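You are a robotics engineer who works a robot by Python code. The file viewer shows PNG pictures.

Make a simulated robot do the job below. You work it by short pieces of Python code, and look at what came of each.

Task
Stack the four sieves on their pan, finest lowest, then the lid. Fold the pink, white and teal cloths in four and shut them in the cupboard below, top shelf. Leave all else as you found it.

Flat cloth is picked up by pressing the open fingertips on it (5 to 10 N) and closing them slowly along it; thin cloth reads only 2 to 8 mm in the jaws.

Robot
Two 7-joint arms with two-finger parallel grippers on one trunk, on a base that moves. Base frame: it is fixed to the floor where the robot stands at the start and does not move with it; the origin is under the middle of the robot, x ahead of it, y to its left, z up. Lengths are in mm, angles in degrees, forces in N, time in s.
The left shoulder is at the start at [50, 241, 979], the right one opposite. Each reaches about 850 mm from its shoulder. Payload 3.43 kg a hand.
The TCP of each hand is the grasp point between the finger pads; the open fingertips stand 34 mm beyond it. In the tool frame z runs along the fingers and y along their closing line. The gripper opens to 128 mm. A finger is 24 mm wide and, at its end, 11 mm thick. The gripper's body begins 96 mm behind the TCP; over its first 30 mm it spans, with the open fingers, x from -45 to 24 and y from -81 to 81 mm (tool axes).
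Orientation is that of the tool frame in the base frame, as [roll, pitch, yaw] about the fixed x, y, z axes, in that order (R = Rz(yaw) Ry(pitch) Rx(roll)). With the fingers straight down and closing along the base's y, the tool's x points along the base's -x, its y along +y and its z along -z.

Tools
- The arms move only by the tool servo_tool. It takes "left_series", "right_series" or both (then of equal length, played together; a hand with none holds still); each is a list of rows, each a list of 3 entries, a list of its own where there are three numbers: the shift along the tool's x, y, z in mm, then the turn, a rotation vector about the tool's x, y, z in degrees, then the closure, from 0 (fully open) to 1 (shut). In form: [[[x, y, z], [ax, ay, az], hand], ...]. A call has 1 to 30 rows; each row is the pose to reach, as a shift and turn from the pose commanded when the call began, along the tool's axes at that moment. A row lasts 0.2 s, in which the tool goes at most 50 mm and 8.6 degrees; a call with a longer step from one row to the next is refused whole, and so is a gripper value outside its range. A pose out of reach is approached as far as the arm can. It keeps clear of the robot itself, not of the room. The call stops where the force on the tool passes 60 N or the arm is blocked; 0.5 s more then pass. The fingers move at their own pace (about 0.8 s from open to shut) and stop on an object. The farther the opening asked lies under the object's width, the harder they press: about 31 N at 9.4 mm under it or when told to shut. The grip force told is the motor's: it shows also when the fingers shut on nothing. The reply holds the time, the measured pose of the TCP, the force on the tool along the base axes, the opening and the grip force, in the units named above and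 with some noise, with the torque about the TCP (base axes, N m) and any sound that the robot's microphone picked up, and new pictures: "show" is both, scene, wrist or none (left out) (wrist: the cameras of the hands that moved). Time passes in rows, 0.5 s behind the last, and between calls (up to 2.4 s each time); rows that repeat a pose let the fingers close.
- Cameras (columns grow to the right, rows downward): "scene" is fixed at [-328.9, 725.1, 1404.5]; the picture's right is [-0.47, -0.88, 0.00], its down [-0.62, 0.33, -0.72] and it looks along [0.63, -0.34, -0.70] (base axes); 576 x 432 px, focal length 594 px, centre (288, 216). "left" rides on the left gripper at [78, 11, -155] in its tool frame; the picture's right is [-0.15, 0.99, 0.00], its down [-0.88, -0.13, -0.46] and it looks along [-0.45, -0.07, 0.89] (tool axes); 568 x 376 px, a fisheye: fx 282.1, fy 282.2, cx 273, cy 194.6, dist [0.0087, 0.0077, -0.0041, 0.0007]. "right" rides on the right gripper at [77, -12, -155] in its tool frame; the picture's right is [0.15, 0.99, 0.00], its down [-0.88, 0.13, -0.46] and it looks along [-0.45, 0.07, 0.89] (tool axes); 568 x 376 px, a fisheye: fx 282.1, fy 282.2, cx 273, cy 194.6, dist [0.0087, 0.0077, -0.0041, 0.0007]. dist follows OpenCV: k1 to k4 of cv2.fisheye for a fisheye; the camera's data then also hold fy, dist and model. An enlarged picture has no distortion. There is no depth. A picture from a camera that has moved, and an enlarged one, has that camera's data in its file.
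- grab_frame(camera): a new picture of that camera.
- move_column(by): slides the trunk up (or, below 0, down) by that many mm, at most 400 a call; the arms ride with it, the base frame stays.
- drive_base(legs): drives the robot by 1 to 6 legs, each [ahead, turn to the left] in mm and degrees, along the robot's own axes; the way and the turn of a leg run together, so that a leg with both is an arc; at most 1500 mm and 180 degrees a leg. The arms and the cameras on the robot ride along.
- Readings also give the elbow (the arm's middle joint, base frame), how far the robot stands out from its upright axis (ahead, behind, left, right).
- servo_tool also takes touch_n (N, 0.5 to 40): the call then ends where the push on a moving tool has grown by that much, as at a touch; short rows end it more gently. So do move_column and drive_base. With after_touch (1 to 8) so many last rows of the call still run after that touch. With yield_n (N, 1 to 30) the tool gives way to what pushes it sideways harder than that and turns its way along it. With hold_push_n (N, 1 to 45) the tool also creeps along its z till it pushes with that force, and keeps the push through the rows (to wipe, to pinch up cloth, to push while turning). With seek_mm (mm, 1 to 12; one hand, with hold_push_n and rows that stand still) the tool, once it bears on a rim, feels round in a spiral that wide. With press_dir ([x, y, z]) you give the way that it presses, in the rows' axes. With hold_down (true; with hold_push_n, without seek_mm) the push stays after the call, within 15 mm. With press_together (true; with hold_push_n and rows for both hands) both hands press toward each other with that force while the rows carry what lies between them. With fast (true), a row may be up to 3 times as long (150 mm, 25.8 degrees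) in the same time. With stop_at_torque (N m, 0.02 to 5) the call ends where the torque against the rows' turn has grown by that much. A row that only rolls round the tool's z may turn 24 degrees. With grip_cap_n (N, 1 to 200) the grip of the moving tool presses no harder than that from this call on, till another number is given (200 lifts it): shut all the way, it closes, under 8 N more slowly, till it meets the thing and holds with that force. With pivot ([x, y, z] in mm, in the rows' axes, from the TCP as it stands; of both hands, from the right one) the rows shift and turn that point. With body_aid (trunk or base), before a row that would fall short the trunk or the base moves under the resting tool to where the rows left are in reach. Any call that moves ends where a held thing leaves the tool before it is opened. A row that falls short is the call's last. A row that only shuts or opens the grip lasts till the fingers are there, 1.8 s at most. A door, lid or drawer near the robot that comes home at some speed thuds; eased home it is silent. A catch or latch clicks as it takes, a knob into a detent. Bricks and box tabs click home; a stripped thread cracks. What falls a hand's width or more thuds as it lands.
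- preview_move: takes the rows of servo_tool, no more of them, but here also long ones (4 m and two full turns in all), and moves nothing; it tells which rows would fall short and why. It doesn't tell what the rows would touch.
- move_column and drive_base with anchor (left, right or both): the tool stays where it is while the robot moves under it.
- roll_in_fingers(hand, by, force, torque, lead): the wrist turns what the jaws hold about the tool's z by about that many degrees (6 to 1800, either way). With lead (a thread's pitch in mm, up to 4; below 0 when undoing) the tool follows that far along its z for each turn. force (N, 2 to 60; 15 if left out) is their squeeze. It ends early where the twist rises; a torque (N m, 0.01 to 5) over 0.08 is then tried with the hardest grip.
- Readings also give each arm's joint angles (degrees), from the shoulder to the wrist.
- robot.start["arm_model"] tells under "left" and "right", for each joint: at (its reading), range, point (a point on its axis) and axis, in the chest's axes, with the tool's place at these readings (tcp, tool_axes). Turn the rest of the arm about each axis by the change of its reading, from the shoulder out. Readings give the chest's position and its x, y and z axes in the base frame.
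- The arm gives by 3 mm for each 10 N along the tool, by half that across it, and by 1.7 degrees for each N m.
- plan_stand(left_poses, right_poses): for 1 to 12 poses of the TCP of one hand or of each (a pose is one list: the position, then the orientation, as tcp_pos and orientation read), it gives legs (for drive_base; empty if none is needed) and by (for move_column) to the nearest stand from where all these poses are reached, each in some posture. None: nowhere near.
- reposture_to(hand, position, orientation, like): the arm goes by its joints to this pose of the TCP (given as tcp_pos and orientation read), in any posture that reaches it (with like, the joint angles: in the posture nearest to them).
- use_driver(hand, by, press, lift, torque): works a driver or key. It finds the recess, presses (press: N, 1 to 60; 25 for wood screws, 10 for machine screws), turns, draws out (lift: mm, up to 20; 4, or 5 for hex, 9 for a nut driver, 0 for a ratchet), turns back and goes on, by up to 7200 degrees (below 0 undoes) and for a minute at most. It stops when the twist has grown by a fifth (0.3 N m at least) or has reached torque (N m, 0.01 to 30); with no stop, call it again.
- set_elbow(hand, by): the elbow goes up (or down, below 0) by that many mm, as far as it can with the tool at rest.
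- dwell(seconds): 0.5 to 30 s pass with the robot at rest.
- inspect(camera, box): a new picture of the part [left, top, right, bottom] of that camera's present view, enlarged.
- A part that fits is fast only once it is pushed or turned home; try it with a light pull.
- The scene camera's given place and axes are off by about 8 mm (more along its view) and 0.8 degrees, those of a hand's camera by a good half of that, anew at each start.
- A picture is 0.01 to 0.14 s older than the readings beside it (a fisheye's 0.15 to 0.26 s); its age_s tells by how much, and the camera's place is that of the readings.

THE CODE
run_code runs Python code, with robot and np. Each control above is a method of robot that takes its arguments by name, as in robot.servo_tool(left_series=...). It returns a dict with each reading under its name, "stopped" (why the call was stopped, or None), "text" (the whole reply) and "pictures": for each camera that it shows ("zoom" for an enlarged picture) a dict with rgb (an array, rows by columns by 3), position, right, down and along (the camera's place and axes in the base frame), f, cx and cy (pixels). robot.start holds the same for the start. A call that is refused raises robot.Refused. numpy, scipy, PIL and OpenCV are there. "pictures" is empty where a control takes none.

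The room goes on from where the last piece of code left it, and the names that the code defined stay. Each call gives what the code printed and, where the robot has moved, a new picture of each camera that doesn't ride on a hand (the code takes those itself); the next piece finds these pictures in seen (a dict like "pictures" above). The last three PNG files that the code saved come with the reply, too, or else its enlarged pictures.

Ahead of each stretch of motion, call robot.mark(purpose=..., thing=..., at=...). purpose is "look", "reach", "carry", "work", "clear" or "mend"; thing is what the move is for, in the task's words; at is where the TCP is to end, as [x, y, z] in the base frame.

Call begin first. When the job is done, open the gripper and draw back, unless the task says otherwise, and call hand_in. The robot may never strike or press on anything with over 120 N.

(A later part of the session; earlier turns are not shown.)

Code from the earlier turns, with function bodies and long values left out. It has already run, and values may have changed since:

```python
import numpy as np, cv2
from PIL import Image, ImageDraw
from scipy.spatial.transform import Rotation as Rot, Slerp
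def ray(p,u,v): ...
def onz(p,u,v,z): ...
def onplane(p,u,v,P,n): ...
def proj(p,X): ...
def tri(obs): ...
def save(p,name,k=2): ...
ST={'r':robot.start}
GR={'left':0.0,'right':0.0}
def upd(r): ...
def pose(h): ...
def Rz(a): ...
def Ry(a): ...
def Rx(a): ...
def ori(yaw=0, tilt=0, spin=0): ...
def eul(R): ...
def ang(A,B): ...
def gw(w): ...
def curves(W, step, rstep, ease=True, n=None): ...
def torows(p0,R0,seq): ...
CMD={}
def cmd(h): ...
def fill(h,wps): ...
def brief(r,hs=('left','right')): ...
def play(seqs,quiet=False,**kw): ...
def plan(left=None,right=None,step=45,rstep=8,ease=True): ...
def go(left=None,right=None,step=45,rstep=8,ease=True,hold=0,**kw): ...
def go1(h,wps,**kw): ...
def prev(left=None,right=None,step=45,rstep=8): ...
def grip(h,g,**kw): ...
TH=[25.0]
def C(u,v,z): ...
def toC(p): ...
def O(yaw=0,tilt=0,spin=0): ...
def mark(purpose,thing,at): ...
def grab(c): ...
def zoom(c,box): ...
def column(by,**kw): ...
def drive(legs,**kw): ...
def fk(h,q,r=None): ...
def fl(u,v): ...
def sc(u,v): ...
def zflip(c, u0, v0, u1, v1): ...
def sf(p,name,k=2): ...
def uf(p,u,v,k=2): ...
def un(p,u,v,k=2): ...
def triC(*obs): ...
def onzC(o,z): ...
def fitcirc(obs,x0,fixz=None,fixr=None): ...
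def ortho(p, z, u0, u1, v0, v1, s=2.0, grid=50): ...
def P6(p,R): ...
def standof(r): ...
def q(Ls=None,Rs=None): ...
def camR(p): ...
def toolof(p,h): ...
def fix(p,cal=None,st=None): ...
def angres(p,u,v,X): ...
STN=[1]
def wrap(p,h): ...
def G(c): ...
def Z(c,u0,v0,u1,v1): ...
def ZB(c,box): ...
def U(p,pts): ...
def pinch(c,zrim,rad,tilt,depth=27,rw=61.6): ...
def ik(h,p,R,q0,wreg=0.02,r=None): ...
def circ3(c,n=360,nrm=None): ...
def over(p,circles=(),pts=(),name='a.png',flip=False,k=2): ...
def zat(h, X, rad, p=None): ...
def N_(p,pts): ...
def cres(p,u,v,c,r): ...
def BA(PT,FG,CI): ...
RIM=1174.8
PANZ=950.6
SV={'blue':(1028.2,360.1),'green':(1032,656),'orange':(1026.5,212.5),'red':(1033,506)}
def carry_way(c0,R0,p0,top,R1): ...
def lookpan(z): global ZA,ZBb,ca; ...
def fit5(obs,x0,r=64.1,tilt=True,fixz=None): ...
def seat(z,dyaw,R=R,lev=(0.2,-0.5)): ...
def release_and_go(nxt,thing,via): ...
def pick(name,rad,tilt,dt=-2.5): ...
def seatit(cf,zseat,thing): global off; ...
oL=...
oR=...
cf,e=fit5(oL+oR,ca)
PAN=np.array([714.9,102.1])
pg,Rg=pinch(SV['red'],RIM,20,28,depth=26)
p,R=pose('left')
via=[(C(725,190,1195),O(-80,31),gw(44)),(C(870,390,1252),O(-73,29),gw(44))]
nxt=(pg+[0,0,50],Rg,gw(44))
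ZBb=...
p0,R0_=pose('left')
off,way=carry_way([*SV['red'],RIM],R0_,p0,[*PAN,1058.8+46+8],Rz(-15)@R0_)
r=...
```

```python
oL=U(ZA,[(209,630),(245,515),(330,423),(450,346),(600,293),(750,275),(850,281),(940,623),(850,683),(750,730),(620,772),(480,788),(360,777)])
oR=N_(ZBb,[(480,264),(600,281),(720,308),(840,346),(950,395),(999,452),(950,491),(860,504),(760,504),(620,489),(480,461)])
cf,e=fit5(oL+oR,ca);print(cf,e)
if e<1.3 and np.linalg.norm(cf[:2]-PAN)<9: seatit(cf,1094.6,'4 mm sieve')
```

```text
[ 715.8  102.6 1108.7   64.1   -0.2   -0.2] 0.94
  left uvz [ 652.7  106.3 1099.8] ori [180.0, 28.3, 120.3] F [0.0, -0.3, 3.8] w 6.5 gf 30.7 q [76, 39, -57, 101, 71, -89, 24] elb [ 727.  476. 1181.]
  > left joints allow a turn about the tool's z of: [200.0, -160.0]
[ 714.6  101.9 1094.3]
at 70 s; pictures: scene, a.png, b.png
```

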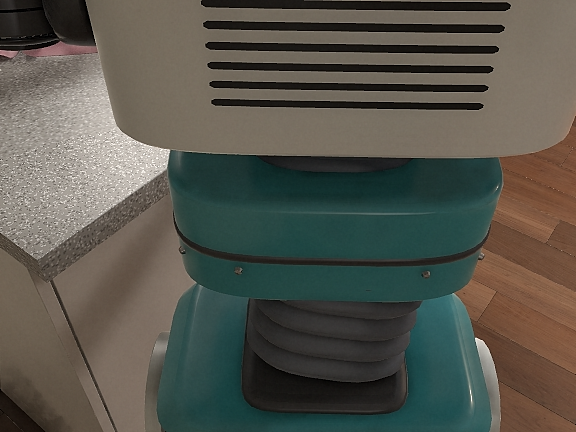

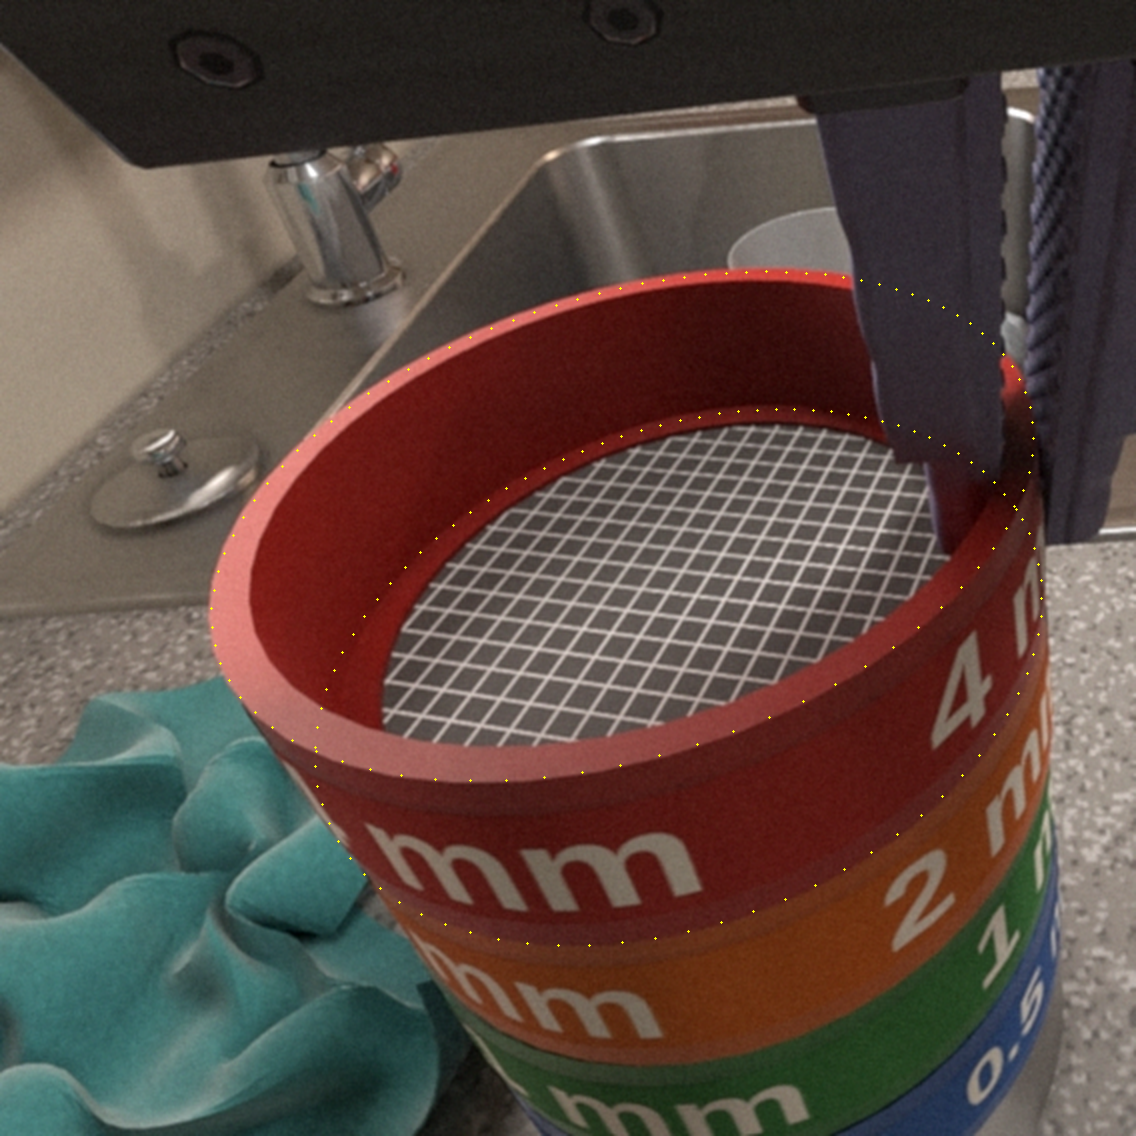

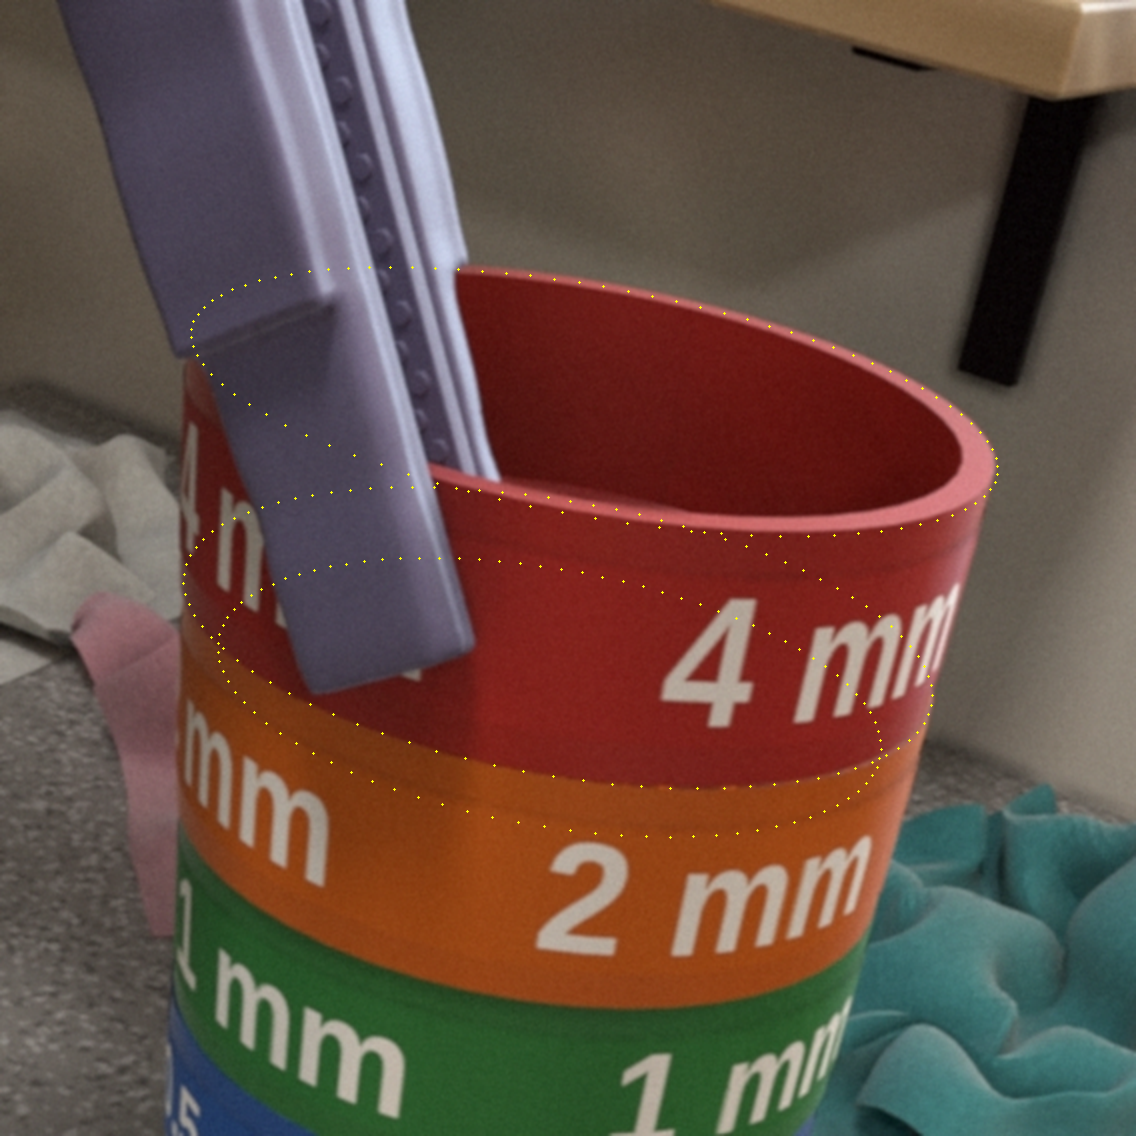

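```python
CMD.pop('left',None)
LID=np.array([1036.5,805.0])
Rg=O(-10,32);pg=C(*LID,1161)-24*Rg[:,2]
p,R=pose('left')
via=[(C(740,270,1225),O(-68,29),gw(50)),(C(900,620,1245),O(-32,31),gw(66))]
nxt=(pg+C(-15,0,45),Rg,gw(66))
r=prev(left=[(p+[0,0,55],R)]+via+[nxt,(pg,Rg)])
if 'every row' in r['text']:
    release_and_go(nxt,('4 mm sieve','lid'),via)
    Z4a=zat('left',(*LID,1145),85);over(Z4a,[(*LID,1138.5,64.1),(*LID,1167,16)],flip=True)
    ZBb=zat('right',(*PAN,1030),120);over(ZBb,[(*PAN,1094.8,64.1),(*PAN,PANZ,64.1)],name='b.png')
```

```text
22 rows: every row is in reach
  left uvz [1007.3  807.7 1223.5] ori [179.7, 31.4, -164.9] F [-0.2, 0.2, -1.2] w 65.7 gf 0.0 q [79, 106, -38, 56, 72, -94, -9] elb [ 638.  802. 1258.]
  > left joints allow a turn about the tool's z of: [160.0, -180.0]
at 77 s; pictures: scene, a.png, b.png
```

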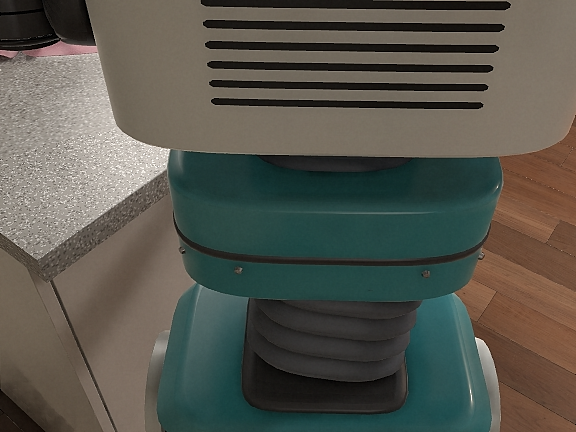

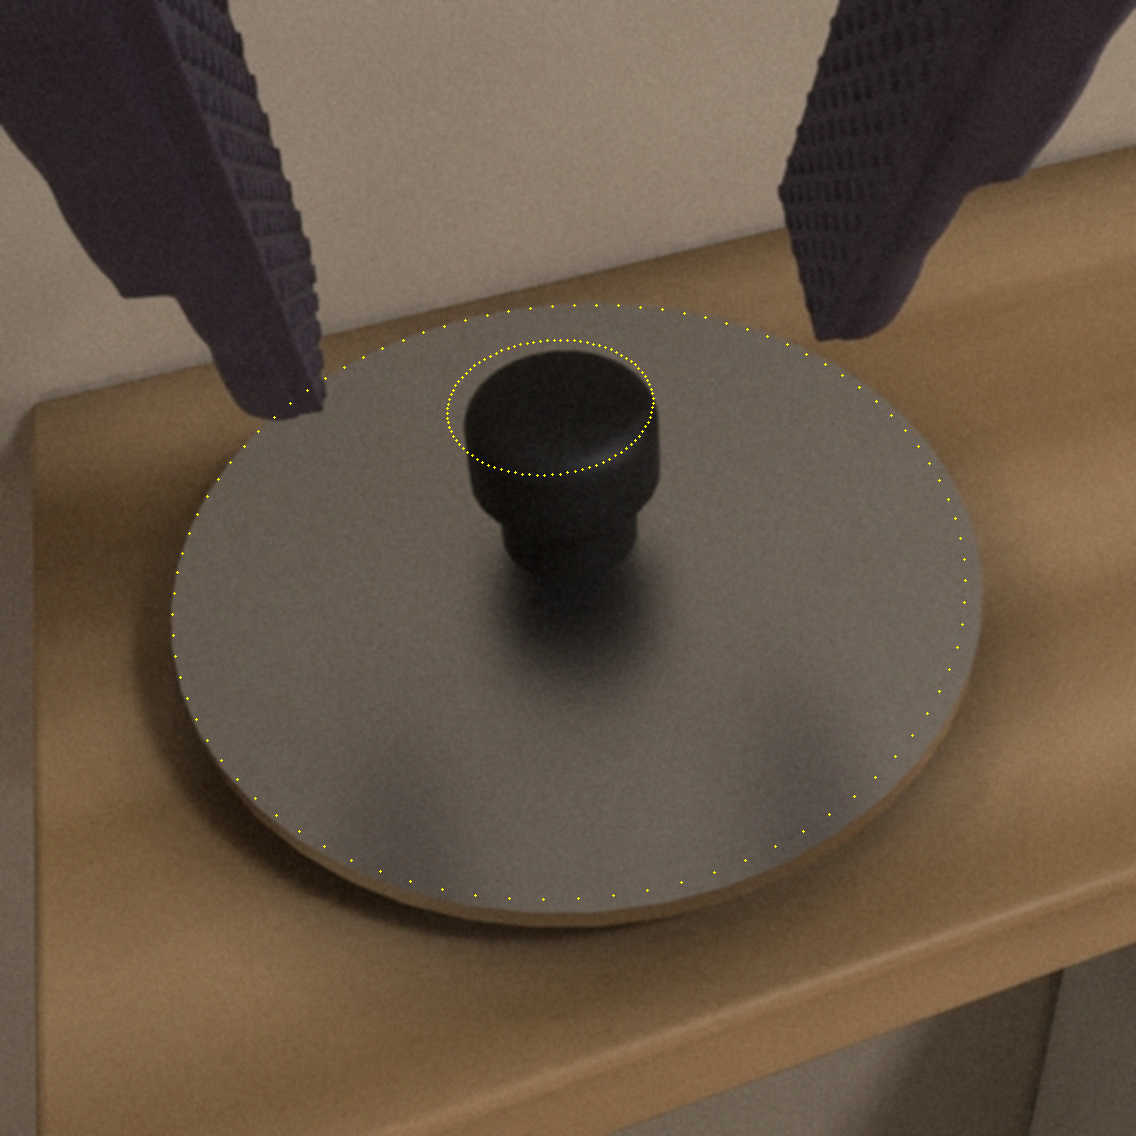

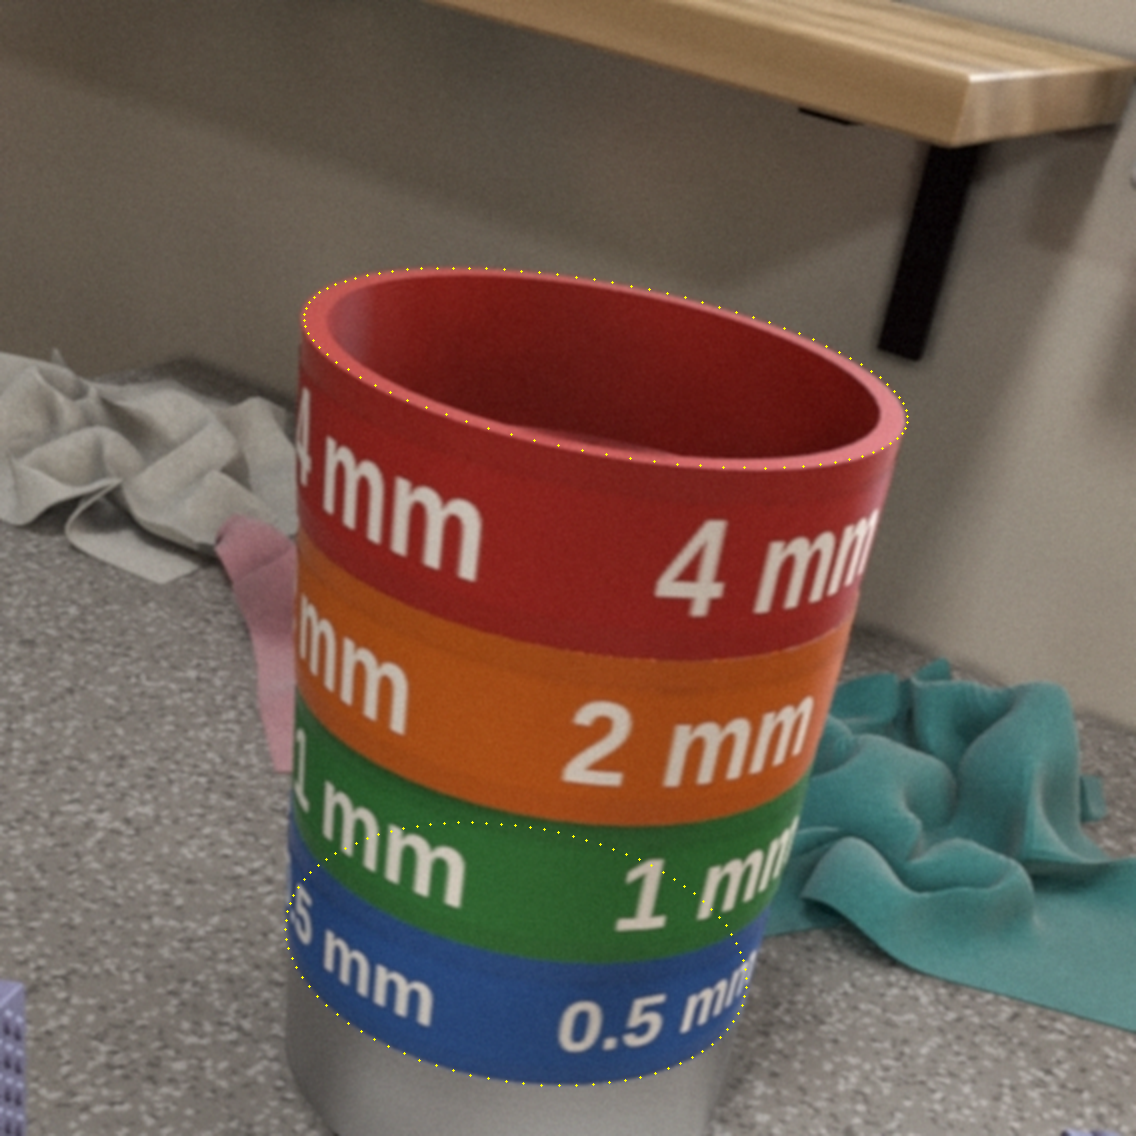

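```python
ol=U(Z4a,[(171,620),(205,495),(370,352),(470,317),(590,304),(720,317),(860,379),(950,470),(983,590),(940,715),(840,820),(700,890),(560,912),(420,896),(290,835),(205,745)])
cl=fit5(ol,[*LID,1139],tilt=False)[0];print(cl)
kt=fitcirc(U(Z4a,[(465,425),(490,378),(560,351),(620,361),(657,410)]),[*cl[:2],1166,15]);print(kt)
for z in (1164,1167,1170): print(z,fitcirc(U(Z4a,[(465,425),(490,378),(560,351),(620,361),(657,410),(560,478)]),[*cl[:2],z,15],fixz=z))
```

```text
[1032.7  805.  1141.7   64.1    0.     0. ]
(array([1032.2,  804.3, 1168.4,   14.7]), 0.41)
1164 (array([1037.3,  803. , 1164. ,   15.1]), 0.38)
1167 (array([1033.9,  803.9, 1167. ,   14.8]), 0.38)
1170 (array([1030.4,  804.7, 1170. ,   14.5]), 0.38)
at 77 s; pictures: none, as the robot has not moved
```

```python
LID=np.array([1032.5,804.8])
Rg=O(-10,32);pg=C(*LID,1163)-24*Rg[:,2]
mark('reach','lid',pg)
go(left=[(pg,Rg,gw(52))],step=20,quiet=True)
r=grip('left',1.0)
p0,R0_=pose('left')
off,way=carry_way([*LID,1141.3],R0_,p0,[*PAN,1097.8+10+12],Rz(-55)@R0_)
r=prev(left=way)
if 'every row' in r['text'] and 24<ST['r']['left_gripper_width']<33:
    mark('carry','lid',way[-1][0])
    r=go(left=way,step=40)
    lookpan(1094.8)
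```

```text
left uvz [1018.   807.9 1180.7] ori [180.0, 31.7, -164.7] F [-1.2, 0.0, -1.6] w 28.5 gf 30.8 q [85, 109, -53, 58, 78, -86, -8] elb [ 628.  812. 1246.]
  > left joints allow a turn about the tool's z of: [160.0, -180.0]
20 rows: every row is in reach
  left uvz [ 709.2  116.  1156.7] ori [-179.8, 31.4, 140.9] F [-1.1, 1.1, 0.2] w 28.5 gf 31.2 q [88, 42, -64, 98, 70, -91, 41] elb [ 734.  488. 1232.]
  > left joints allow a turn about the tool's z of: [210.0, -140.0]
[ 714.9  102.5 1117.2]
at 84 s; pictures: scene, a.png, b.png
```

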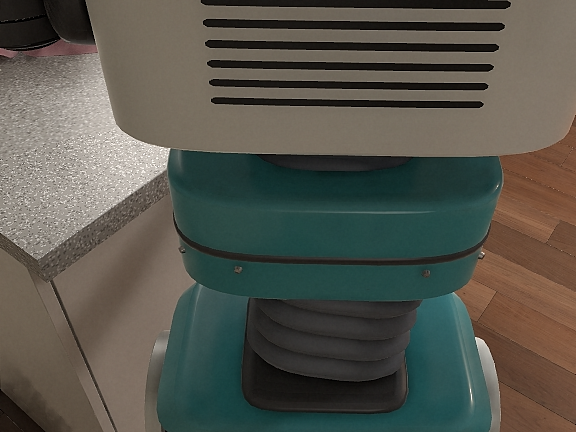

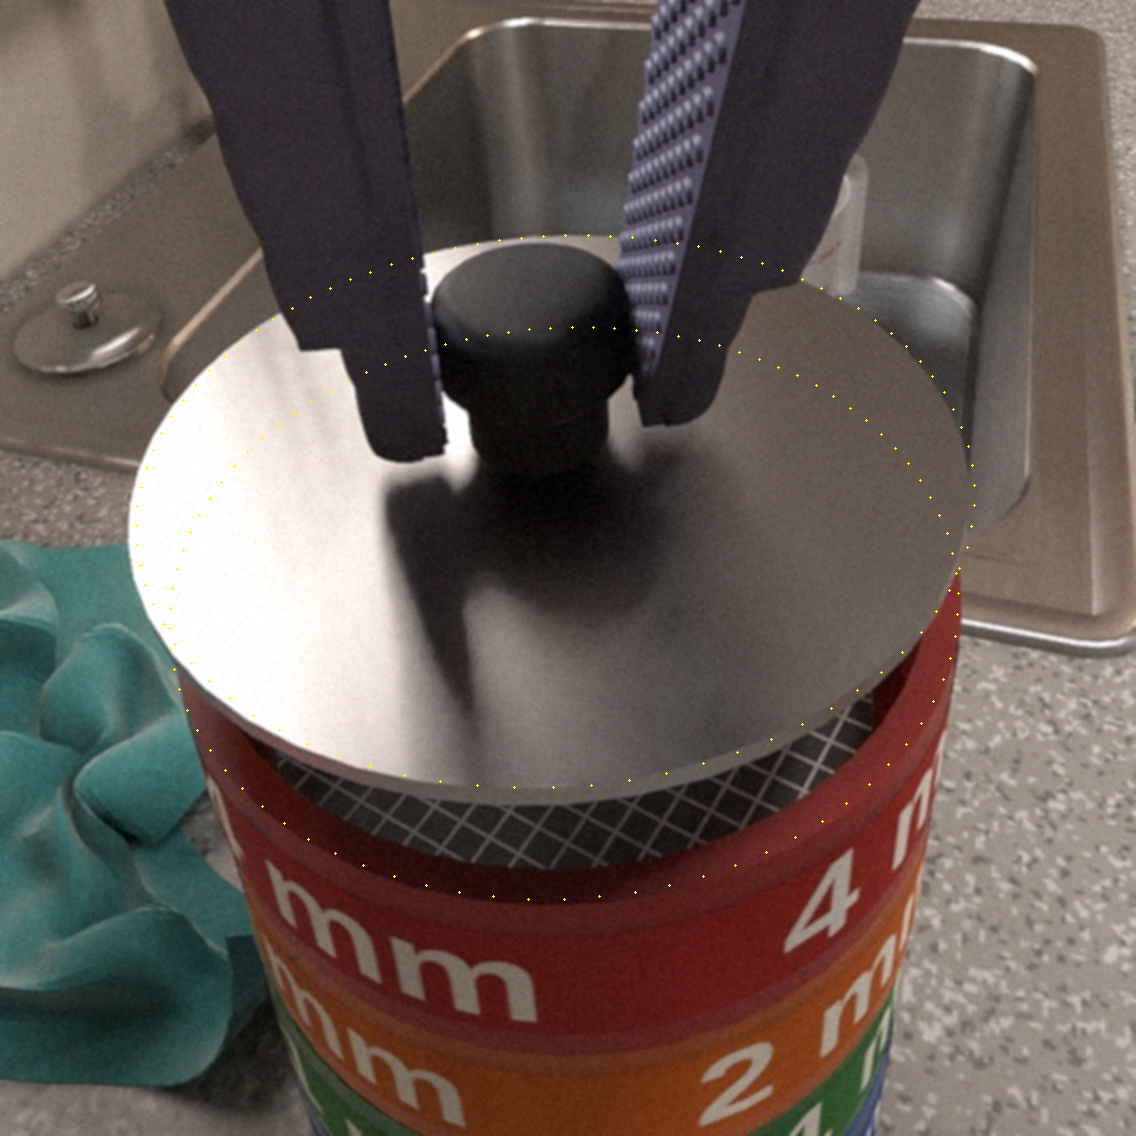

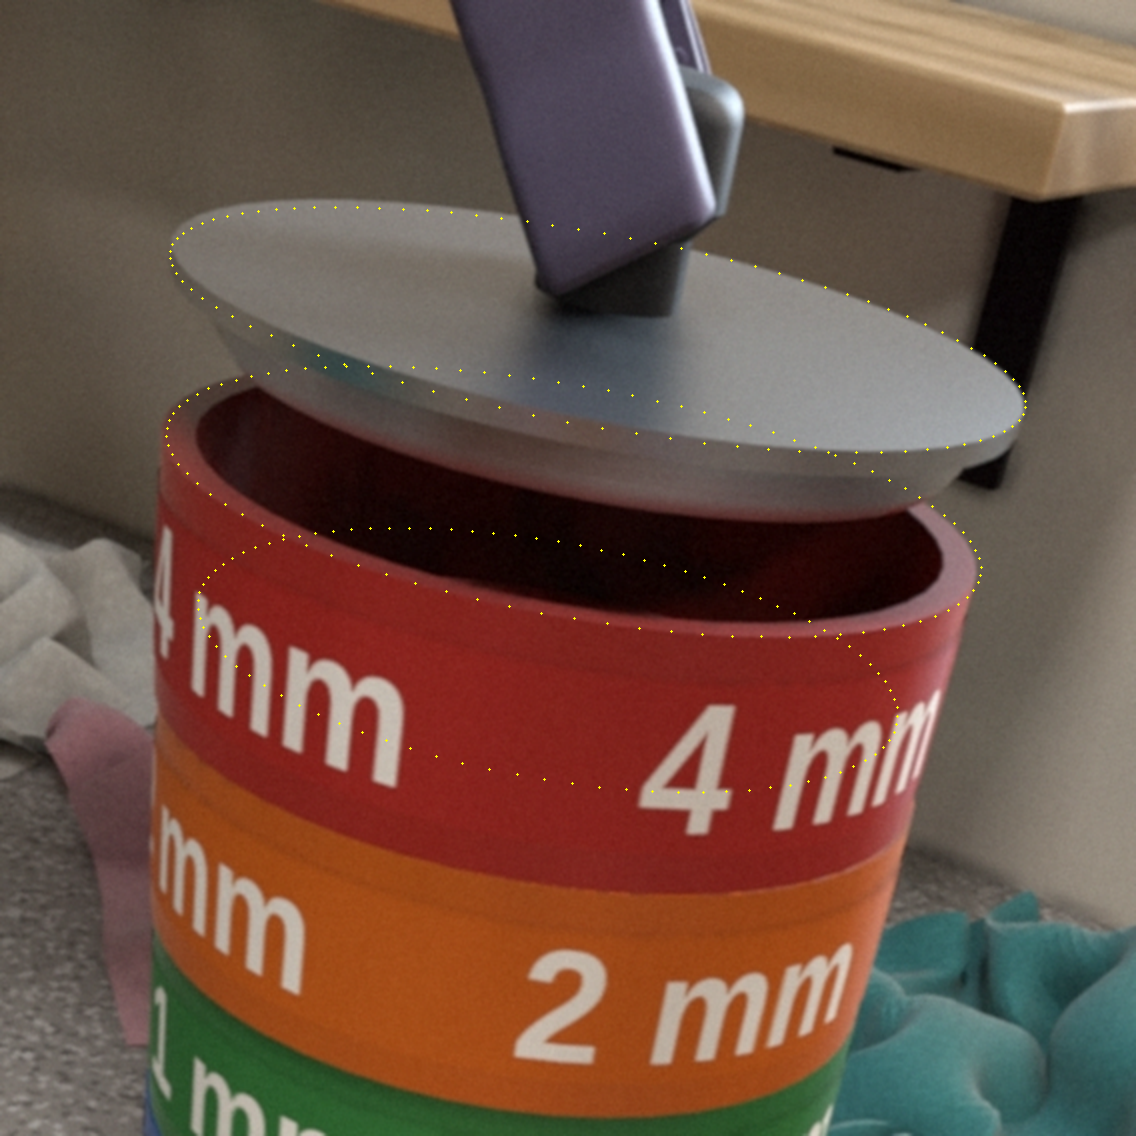

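```python
oL=U(ZA,[(128,520),(160,415),(260,325),(450,251),(600,235),(830,290),(920,365),(971,490),(925,615),(820,710),(680,770),(540,789),(400,775),(260,722),(170,640)])
oR=N_(ZBb,[(170,250),(220,208),(330,199),(450,205),(720,254),(850,292),(960,343),(1025,403),(950,446),(850,451),(700,438),(560,414),(400,375),(260,324)])
cf,e=fit5(oL+oR,ca);print(cf,e)
p,R=pose('left');off=R.T@(C(*cf[:3])-p)
R1=Rot.from_rotvec(np.radians(C(-cf[4],-cf[5],0))).as_matrix()@R
f=lambda z:(C(*PAN,z)-R1@off,R1,1.0)
mark('carry','lid',f(1098.5)[0]);CMD.pop('left',None)
r=play({'left':[f(z) for z in (1112,1108,1104,1101,1098,1096,1094,1092)]},touch_n=10)
p,R=pose('left');print(toC(p+R@off))
ZBb=zat('right',(*PAN,1070),100);over(ZBb,[(*PAN,1094.8,64.1)],name='b.png')
```

```text
[ 715.4  103.2 1117.7   64.1    0.4    0.1] 0.92
  left uvz [ 708.5  114.6 1136.8] ori [-179.7, 32.5, 140.6] F [1.8, -3.0, 4.0] w 28.5 gf 30.8 q [86, 44, -66, 100, 69, -88, 42] elb [ 737.  496. 1224.]
  > left joints allow a turn about the tool's z of: [210.0, -150.0]
[ 714.9  101.1 1098.1]
at 86 s; pictures: scene, b.png
```

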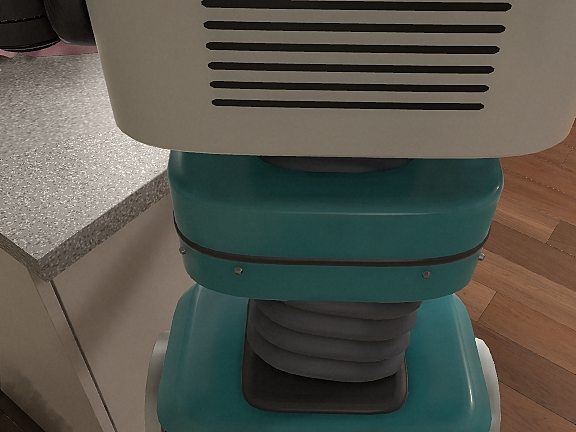

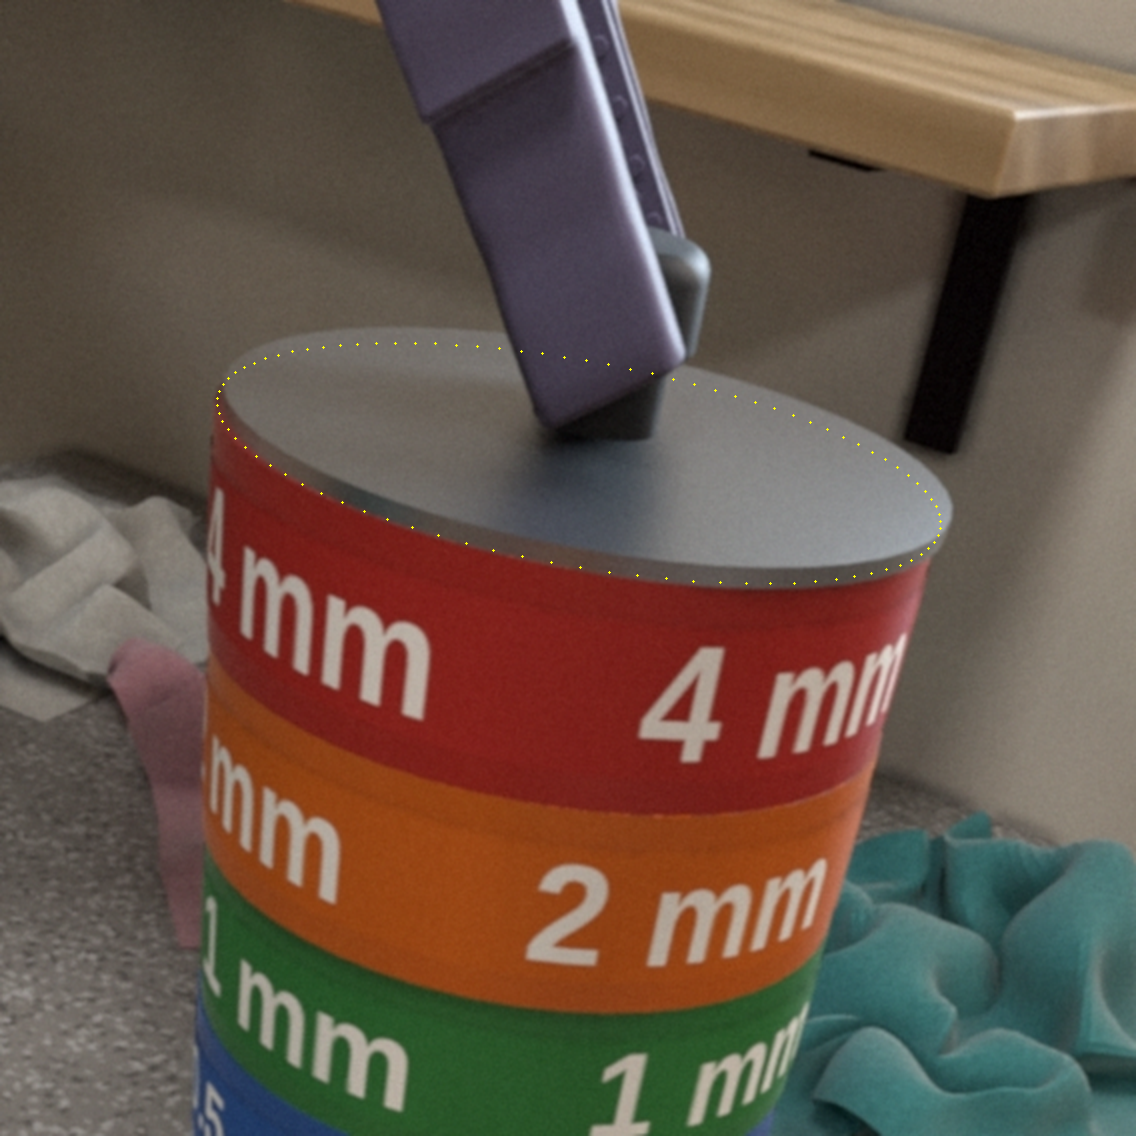

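```python
CMD.pop('left',None)
x,y,hd=ST['r']['robot x, y, heading'];stand=np.array([x,y,0]);turn=TH[0]-hd;print(turn)
def pre(p,R,turn=turn,stand=stand): Q=Rz(-turn);return (stand+Q@(p-stand),Q@R)
Lf=pre(C(620,520,1220),O(-8,8));Rf=pre(C(600,270,1200),O(0,45,-180))
p,R=pose('left');pr,Rr=cmd('right')
Lw=[(p+[0,0,50],R,gw(60)),(*Lf,0)];Rw=[(pr+C(-60,10,40),O(5,65,-180),0),(*Rf,0)]
r=prev(left=Lw,right=Rw)
if 'every row' in r['text']:
    mark('clear','lid',p+[0,0,50])
    GR['left']=gw(56);CMD['left']=(p,R);play({'left':[(p,R,gw(56))]*2},quiet=True)
    go(left=Lw,right=Rw)
    mark('reach','pink cloth',C(620,520,1220))
    r=drive([[0,turn]]);STN[0]=2
    L6=G('left');R6=G('right');sf(L6,'l.png');save(R6,'r.png')
```

```text
54.6
13 rows: every row is in reach
  left uvz [ 492.   164.  1215.9] ori [179.9, 7.6, 142.4] F [0.2, -0.4, -1.5] w 125.5 gf 0.1 q [117, 21, -82, 95, 110, -101, 69] elb [ 663.  412. 1367.]
  right uvz [ 276.    35.7 1199.7] ori [-179.9, -45.0, -29.7] F [-0.1, -2.5, 1.5] w 128.0 gf 0.0 q [102, 54, -62, 143, -101, 104, 83] elb [ -47.   -4. 1277.]
  > left joints allow a turn about the tool's z of: [240.0, -140.0]
  > right joints allow a turn about the tool's z of: [90.0, -250.0]
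  left uvz [ 621.8  526.3 1215.7] ori [179.9, 7.6, -162.6] F [0.4, 0.6, -1.2] w 125.5 gf 0.0 q [117, 21, -82, 95, 110, -101, 69] elb [ 517.  810. 1366.]
  right uvz [ 602.8  275.7 1199. ] ori [-179.9, -45.0, 25.3] F [2.2, -2.4, 2.5] w 128.0 gf 0.0 q [101, 54, -62, 143, -101, 104, 83] elb [ 450.  -12. 1277.]
[-6.8, 517.4, 25.4] [212.5 471.8   0. ] [450.0, 280.0, 400.0, 550.0]
at 93 s; pictures: scene, l.png, r.png
```

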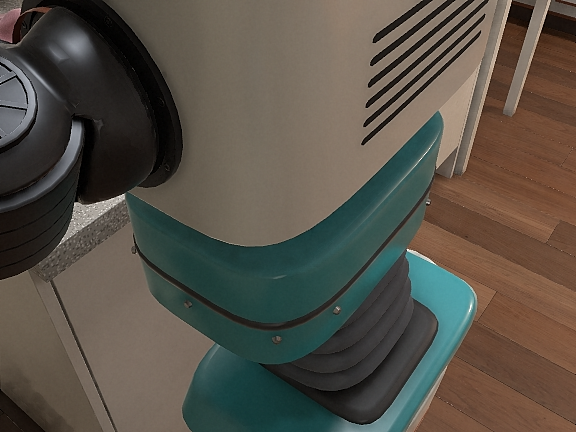

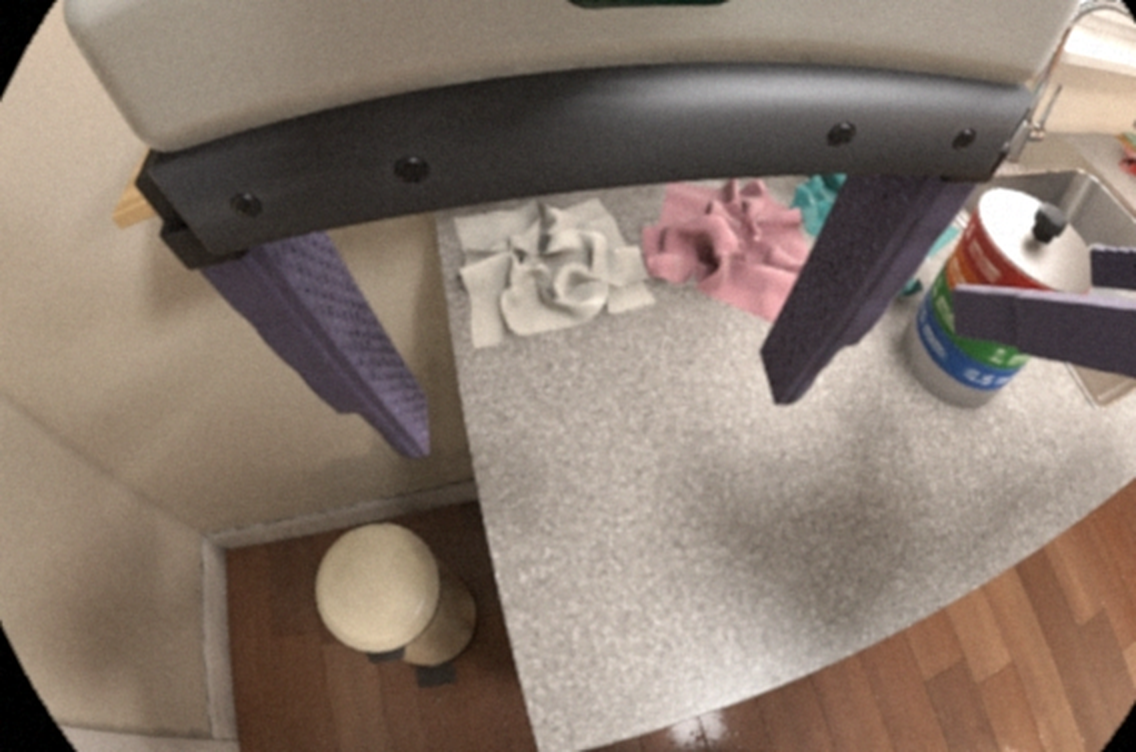

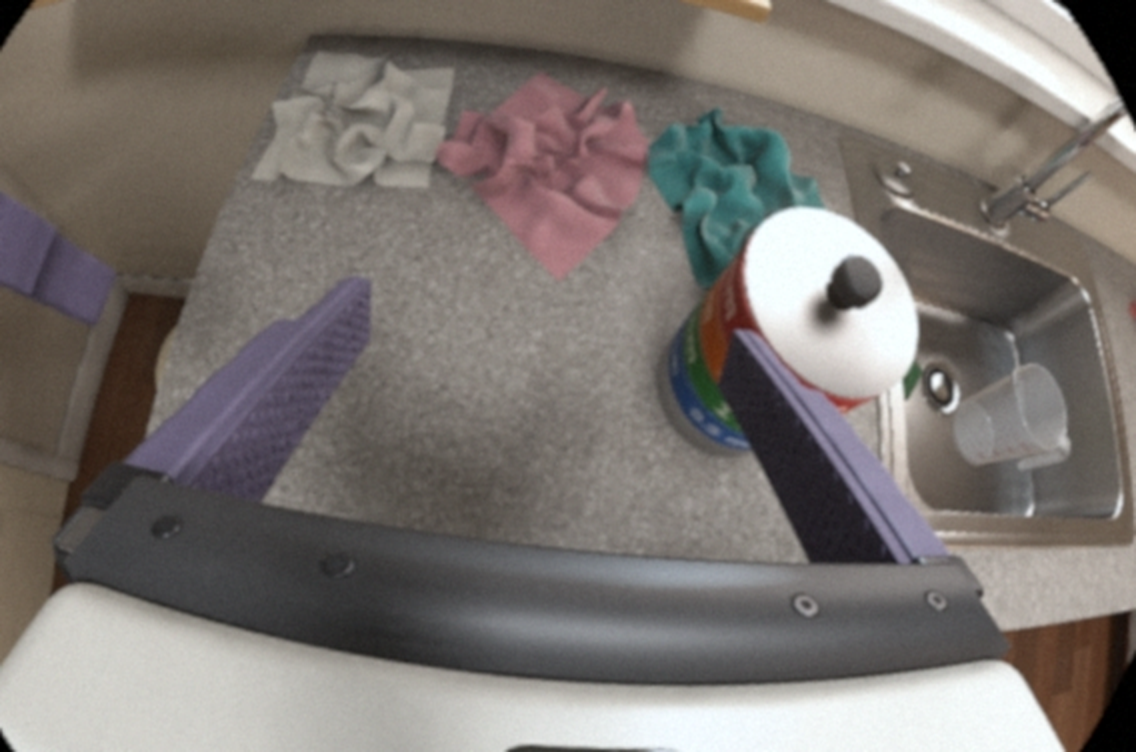

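```python
ZP_R=zat('right',(935,280,920),150,R6);save(ZP_R,'a.png')
ZP_L=zat('left',(935,290,920),150,L6);sf(ZP_L,'b.png')
ZW_L=zat('left',(975,495,920),130,L6);ZW_R=zat('right',(975,495,920),130,R6);ZT_R=zat('right',(930,70,920),140,R6)
Image.fromarray(ortho(R6,911,480,1120,-120,640,s=1.5)).save('c.png')
```

```text
at 93 s; pictures: a.png, b.png, c.png
```

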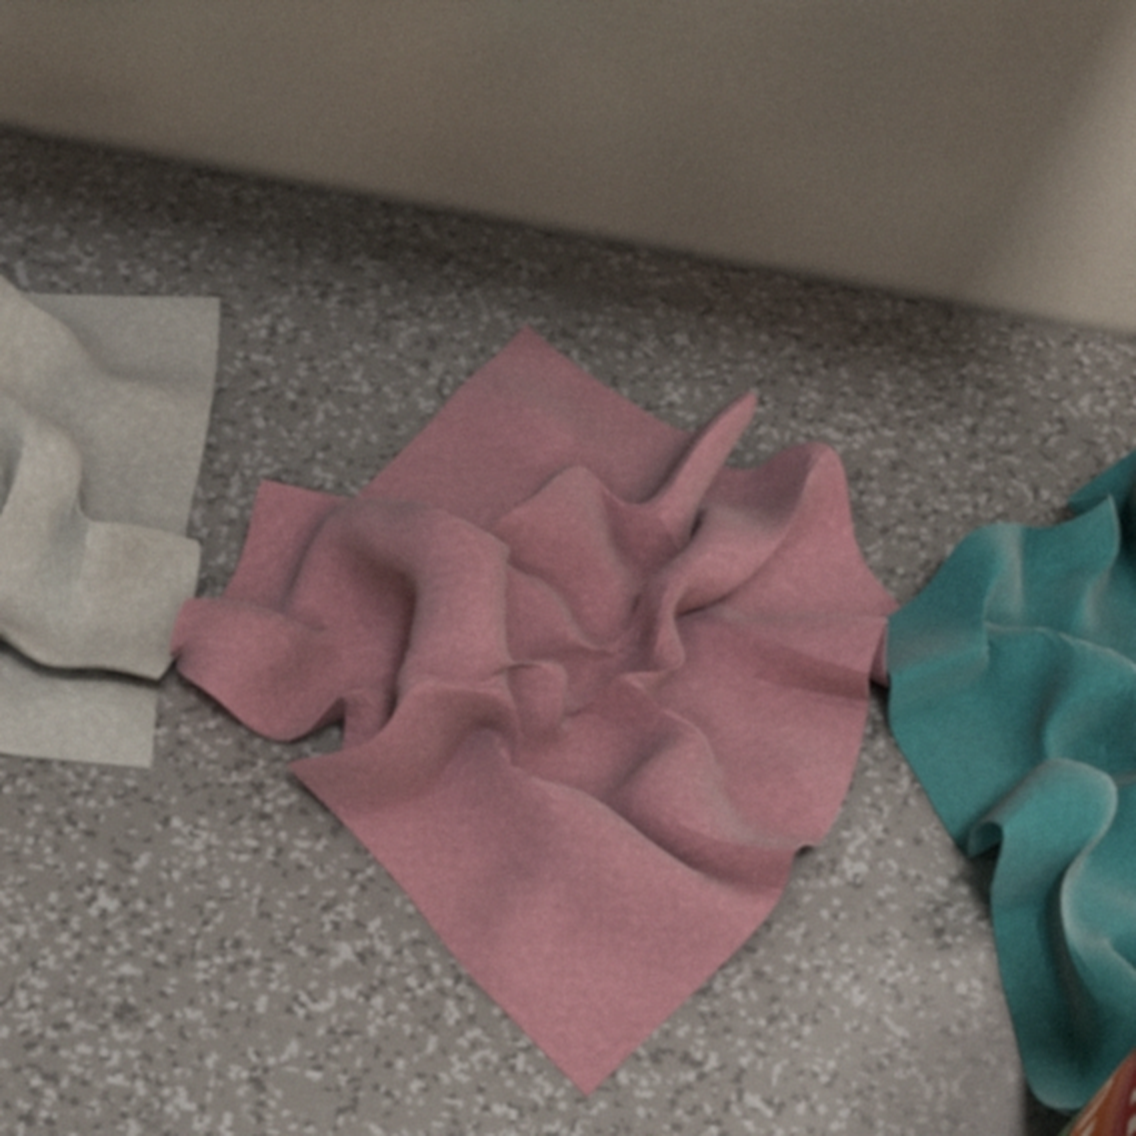

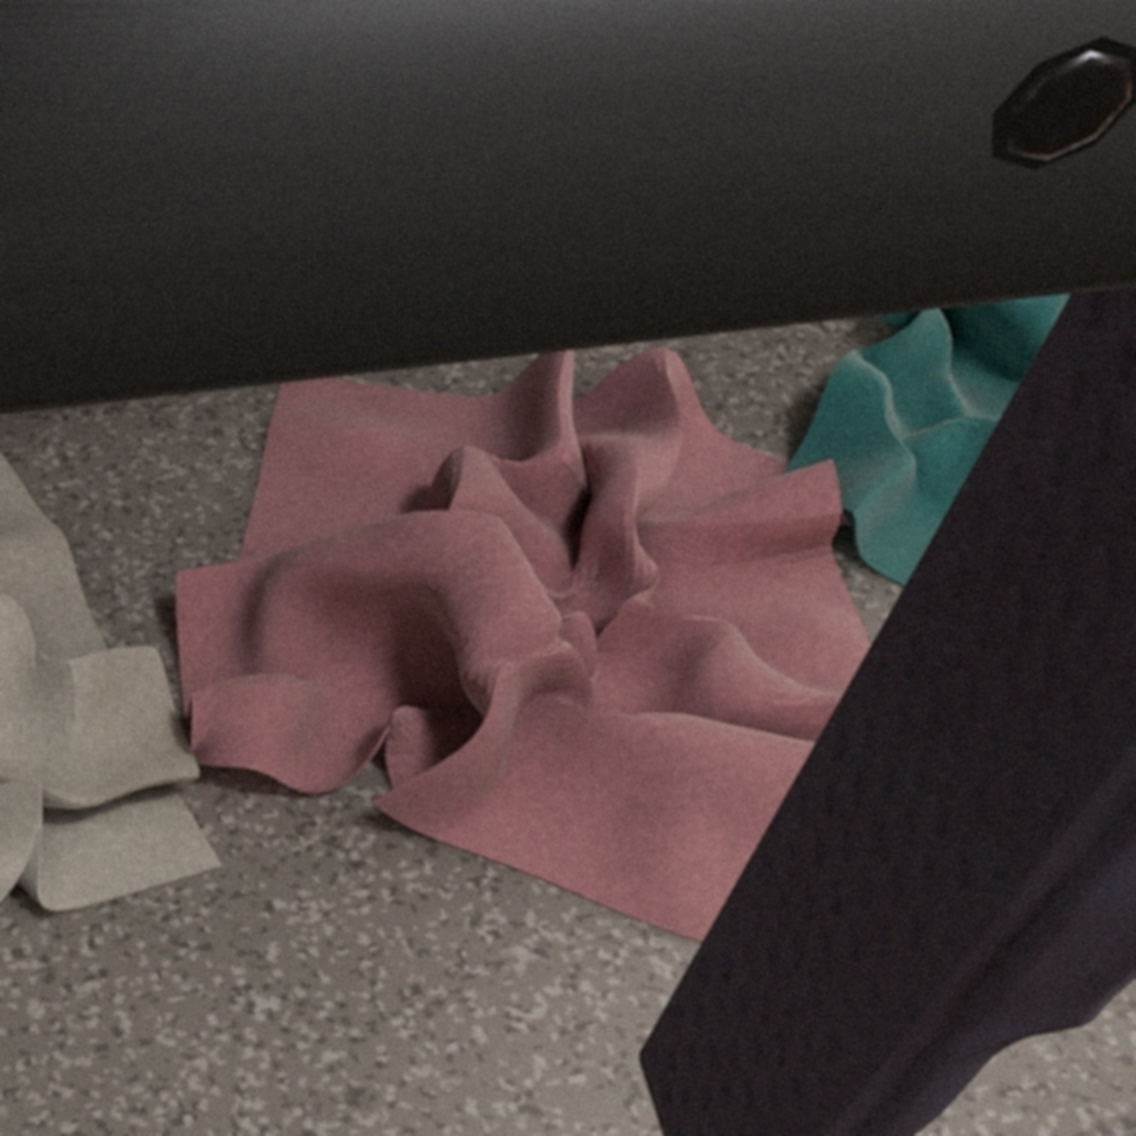

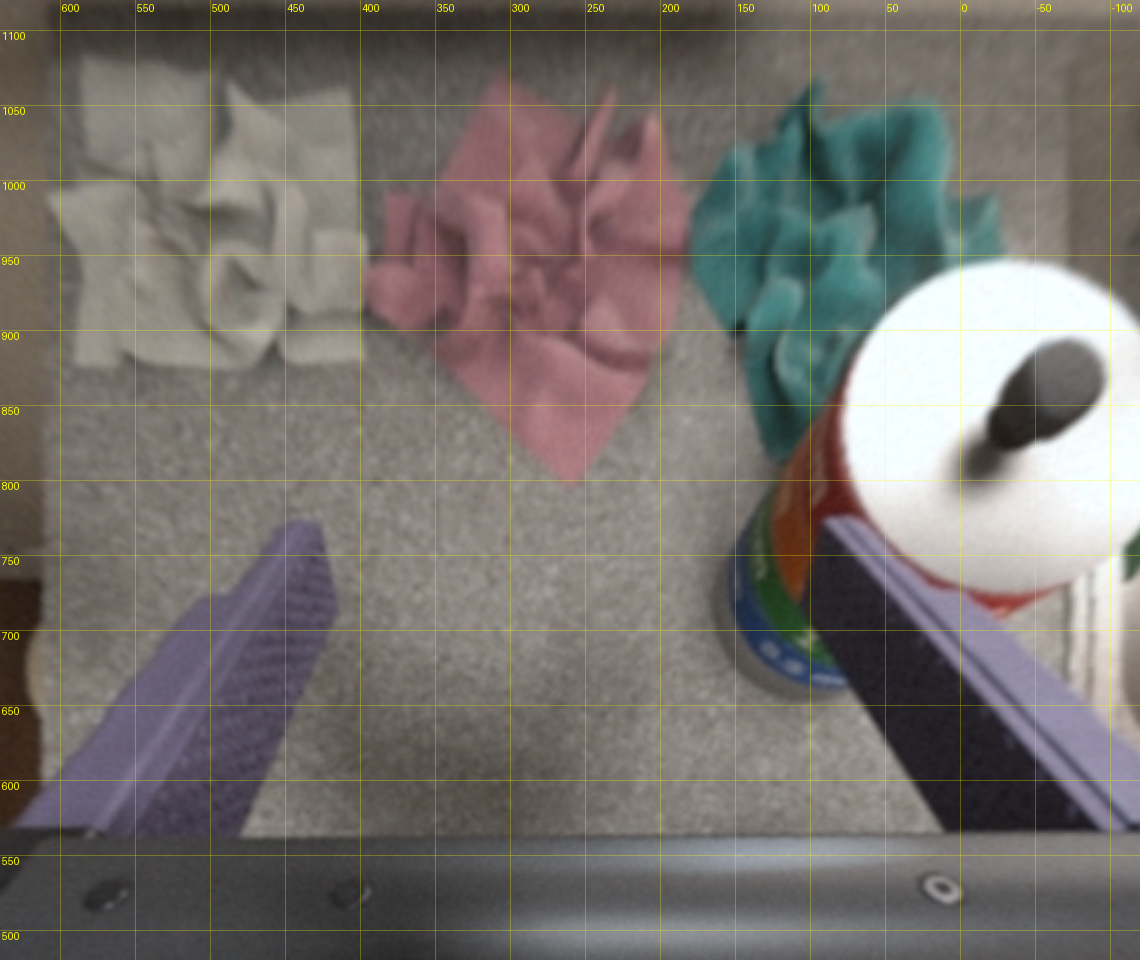

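```python
for a,b in [((172,655),(197,755)),((186,602),(192,690)),((262,480),(176,574)),((290,767),(375,803)),((290,740),(320,792)),((345,695),(398,710)),((150,767),(221,864))]:
    print(triC(un(ZP_R,*a),uf(ZP_L,*b)))
print(onzC(un(ZP_R,588,1095),911),onzC(un(ZP_R,527,328),911))
Za=zat('right',(915,375,920),55,R6);save(Za,'a.png')
Zb=zat('left',(915,375,920),55,L6);sf(Zb,'b.png')
sf(ZW_L,'c.png')
```

```text
(array([906.1, 392.5, 926.8]), [0.5, 0.5])
(array([918.8, 389.7, 936.3]), [0.9, 0.9])
(array([970.6, 376.4, 930.6]), [0.3, 0.3])
(array([875.2, 353.5, 926.7]), [0.1, 0.1])
(array([898.5, 357.8, 908.3]), [0.0, 0.0])
(array([894.7, 340.4, 937.4]), [0.8, 0.8])
(array([876.8, 395. , 914.7]), [0.0, 0.0])
[793.8 257.1 911. ] [1070.1  306.1  911. ]
at 93 s; pictures: a.png, b.png, c.png
```

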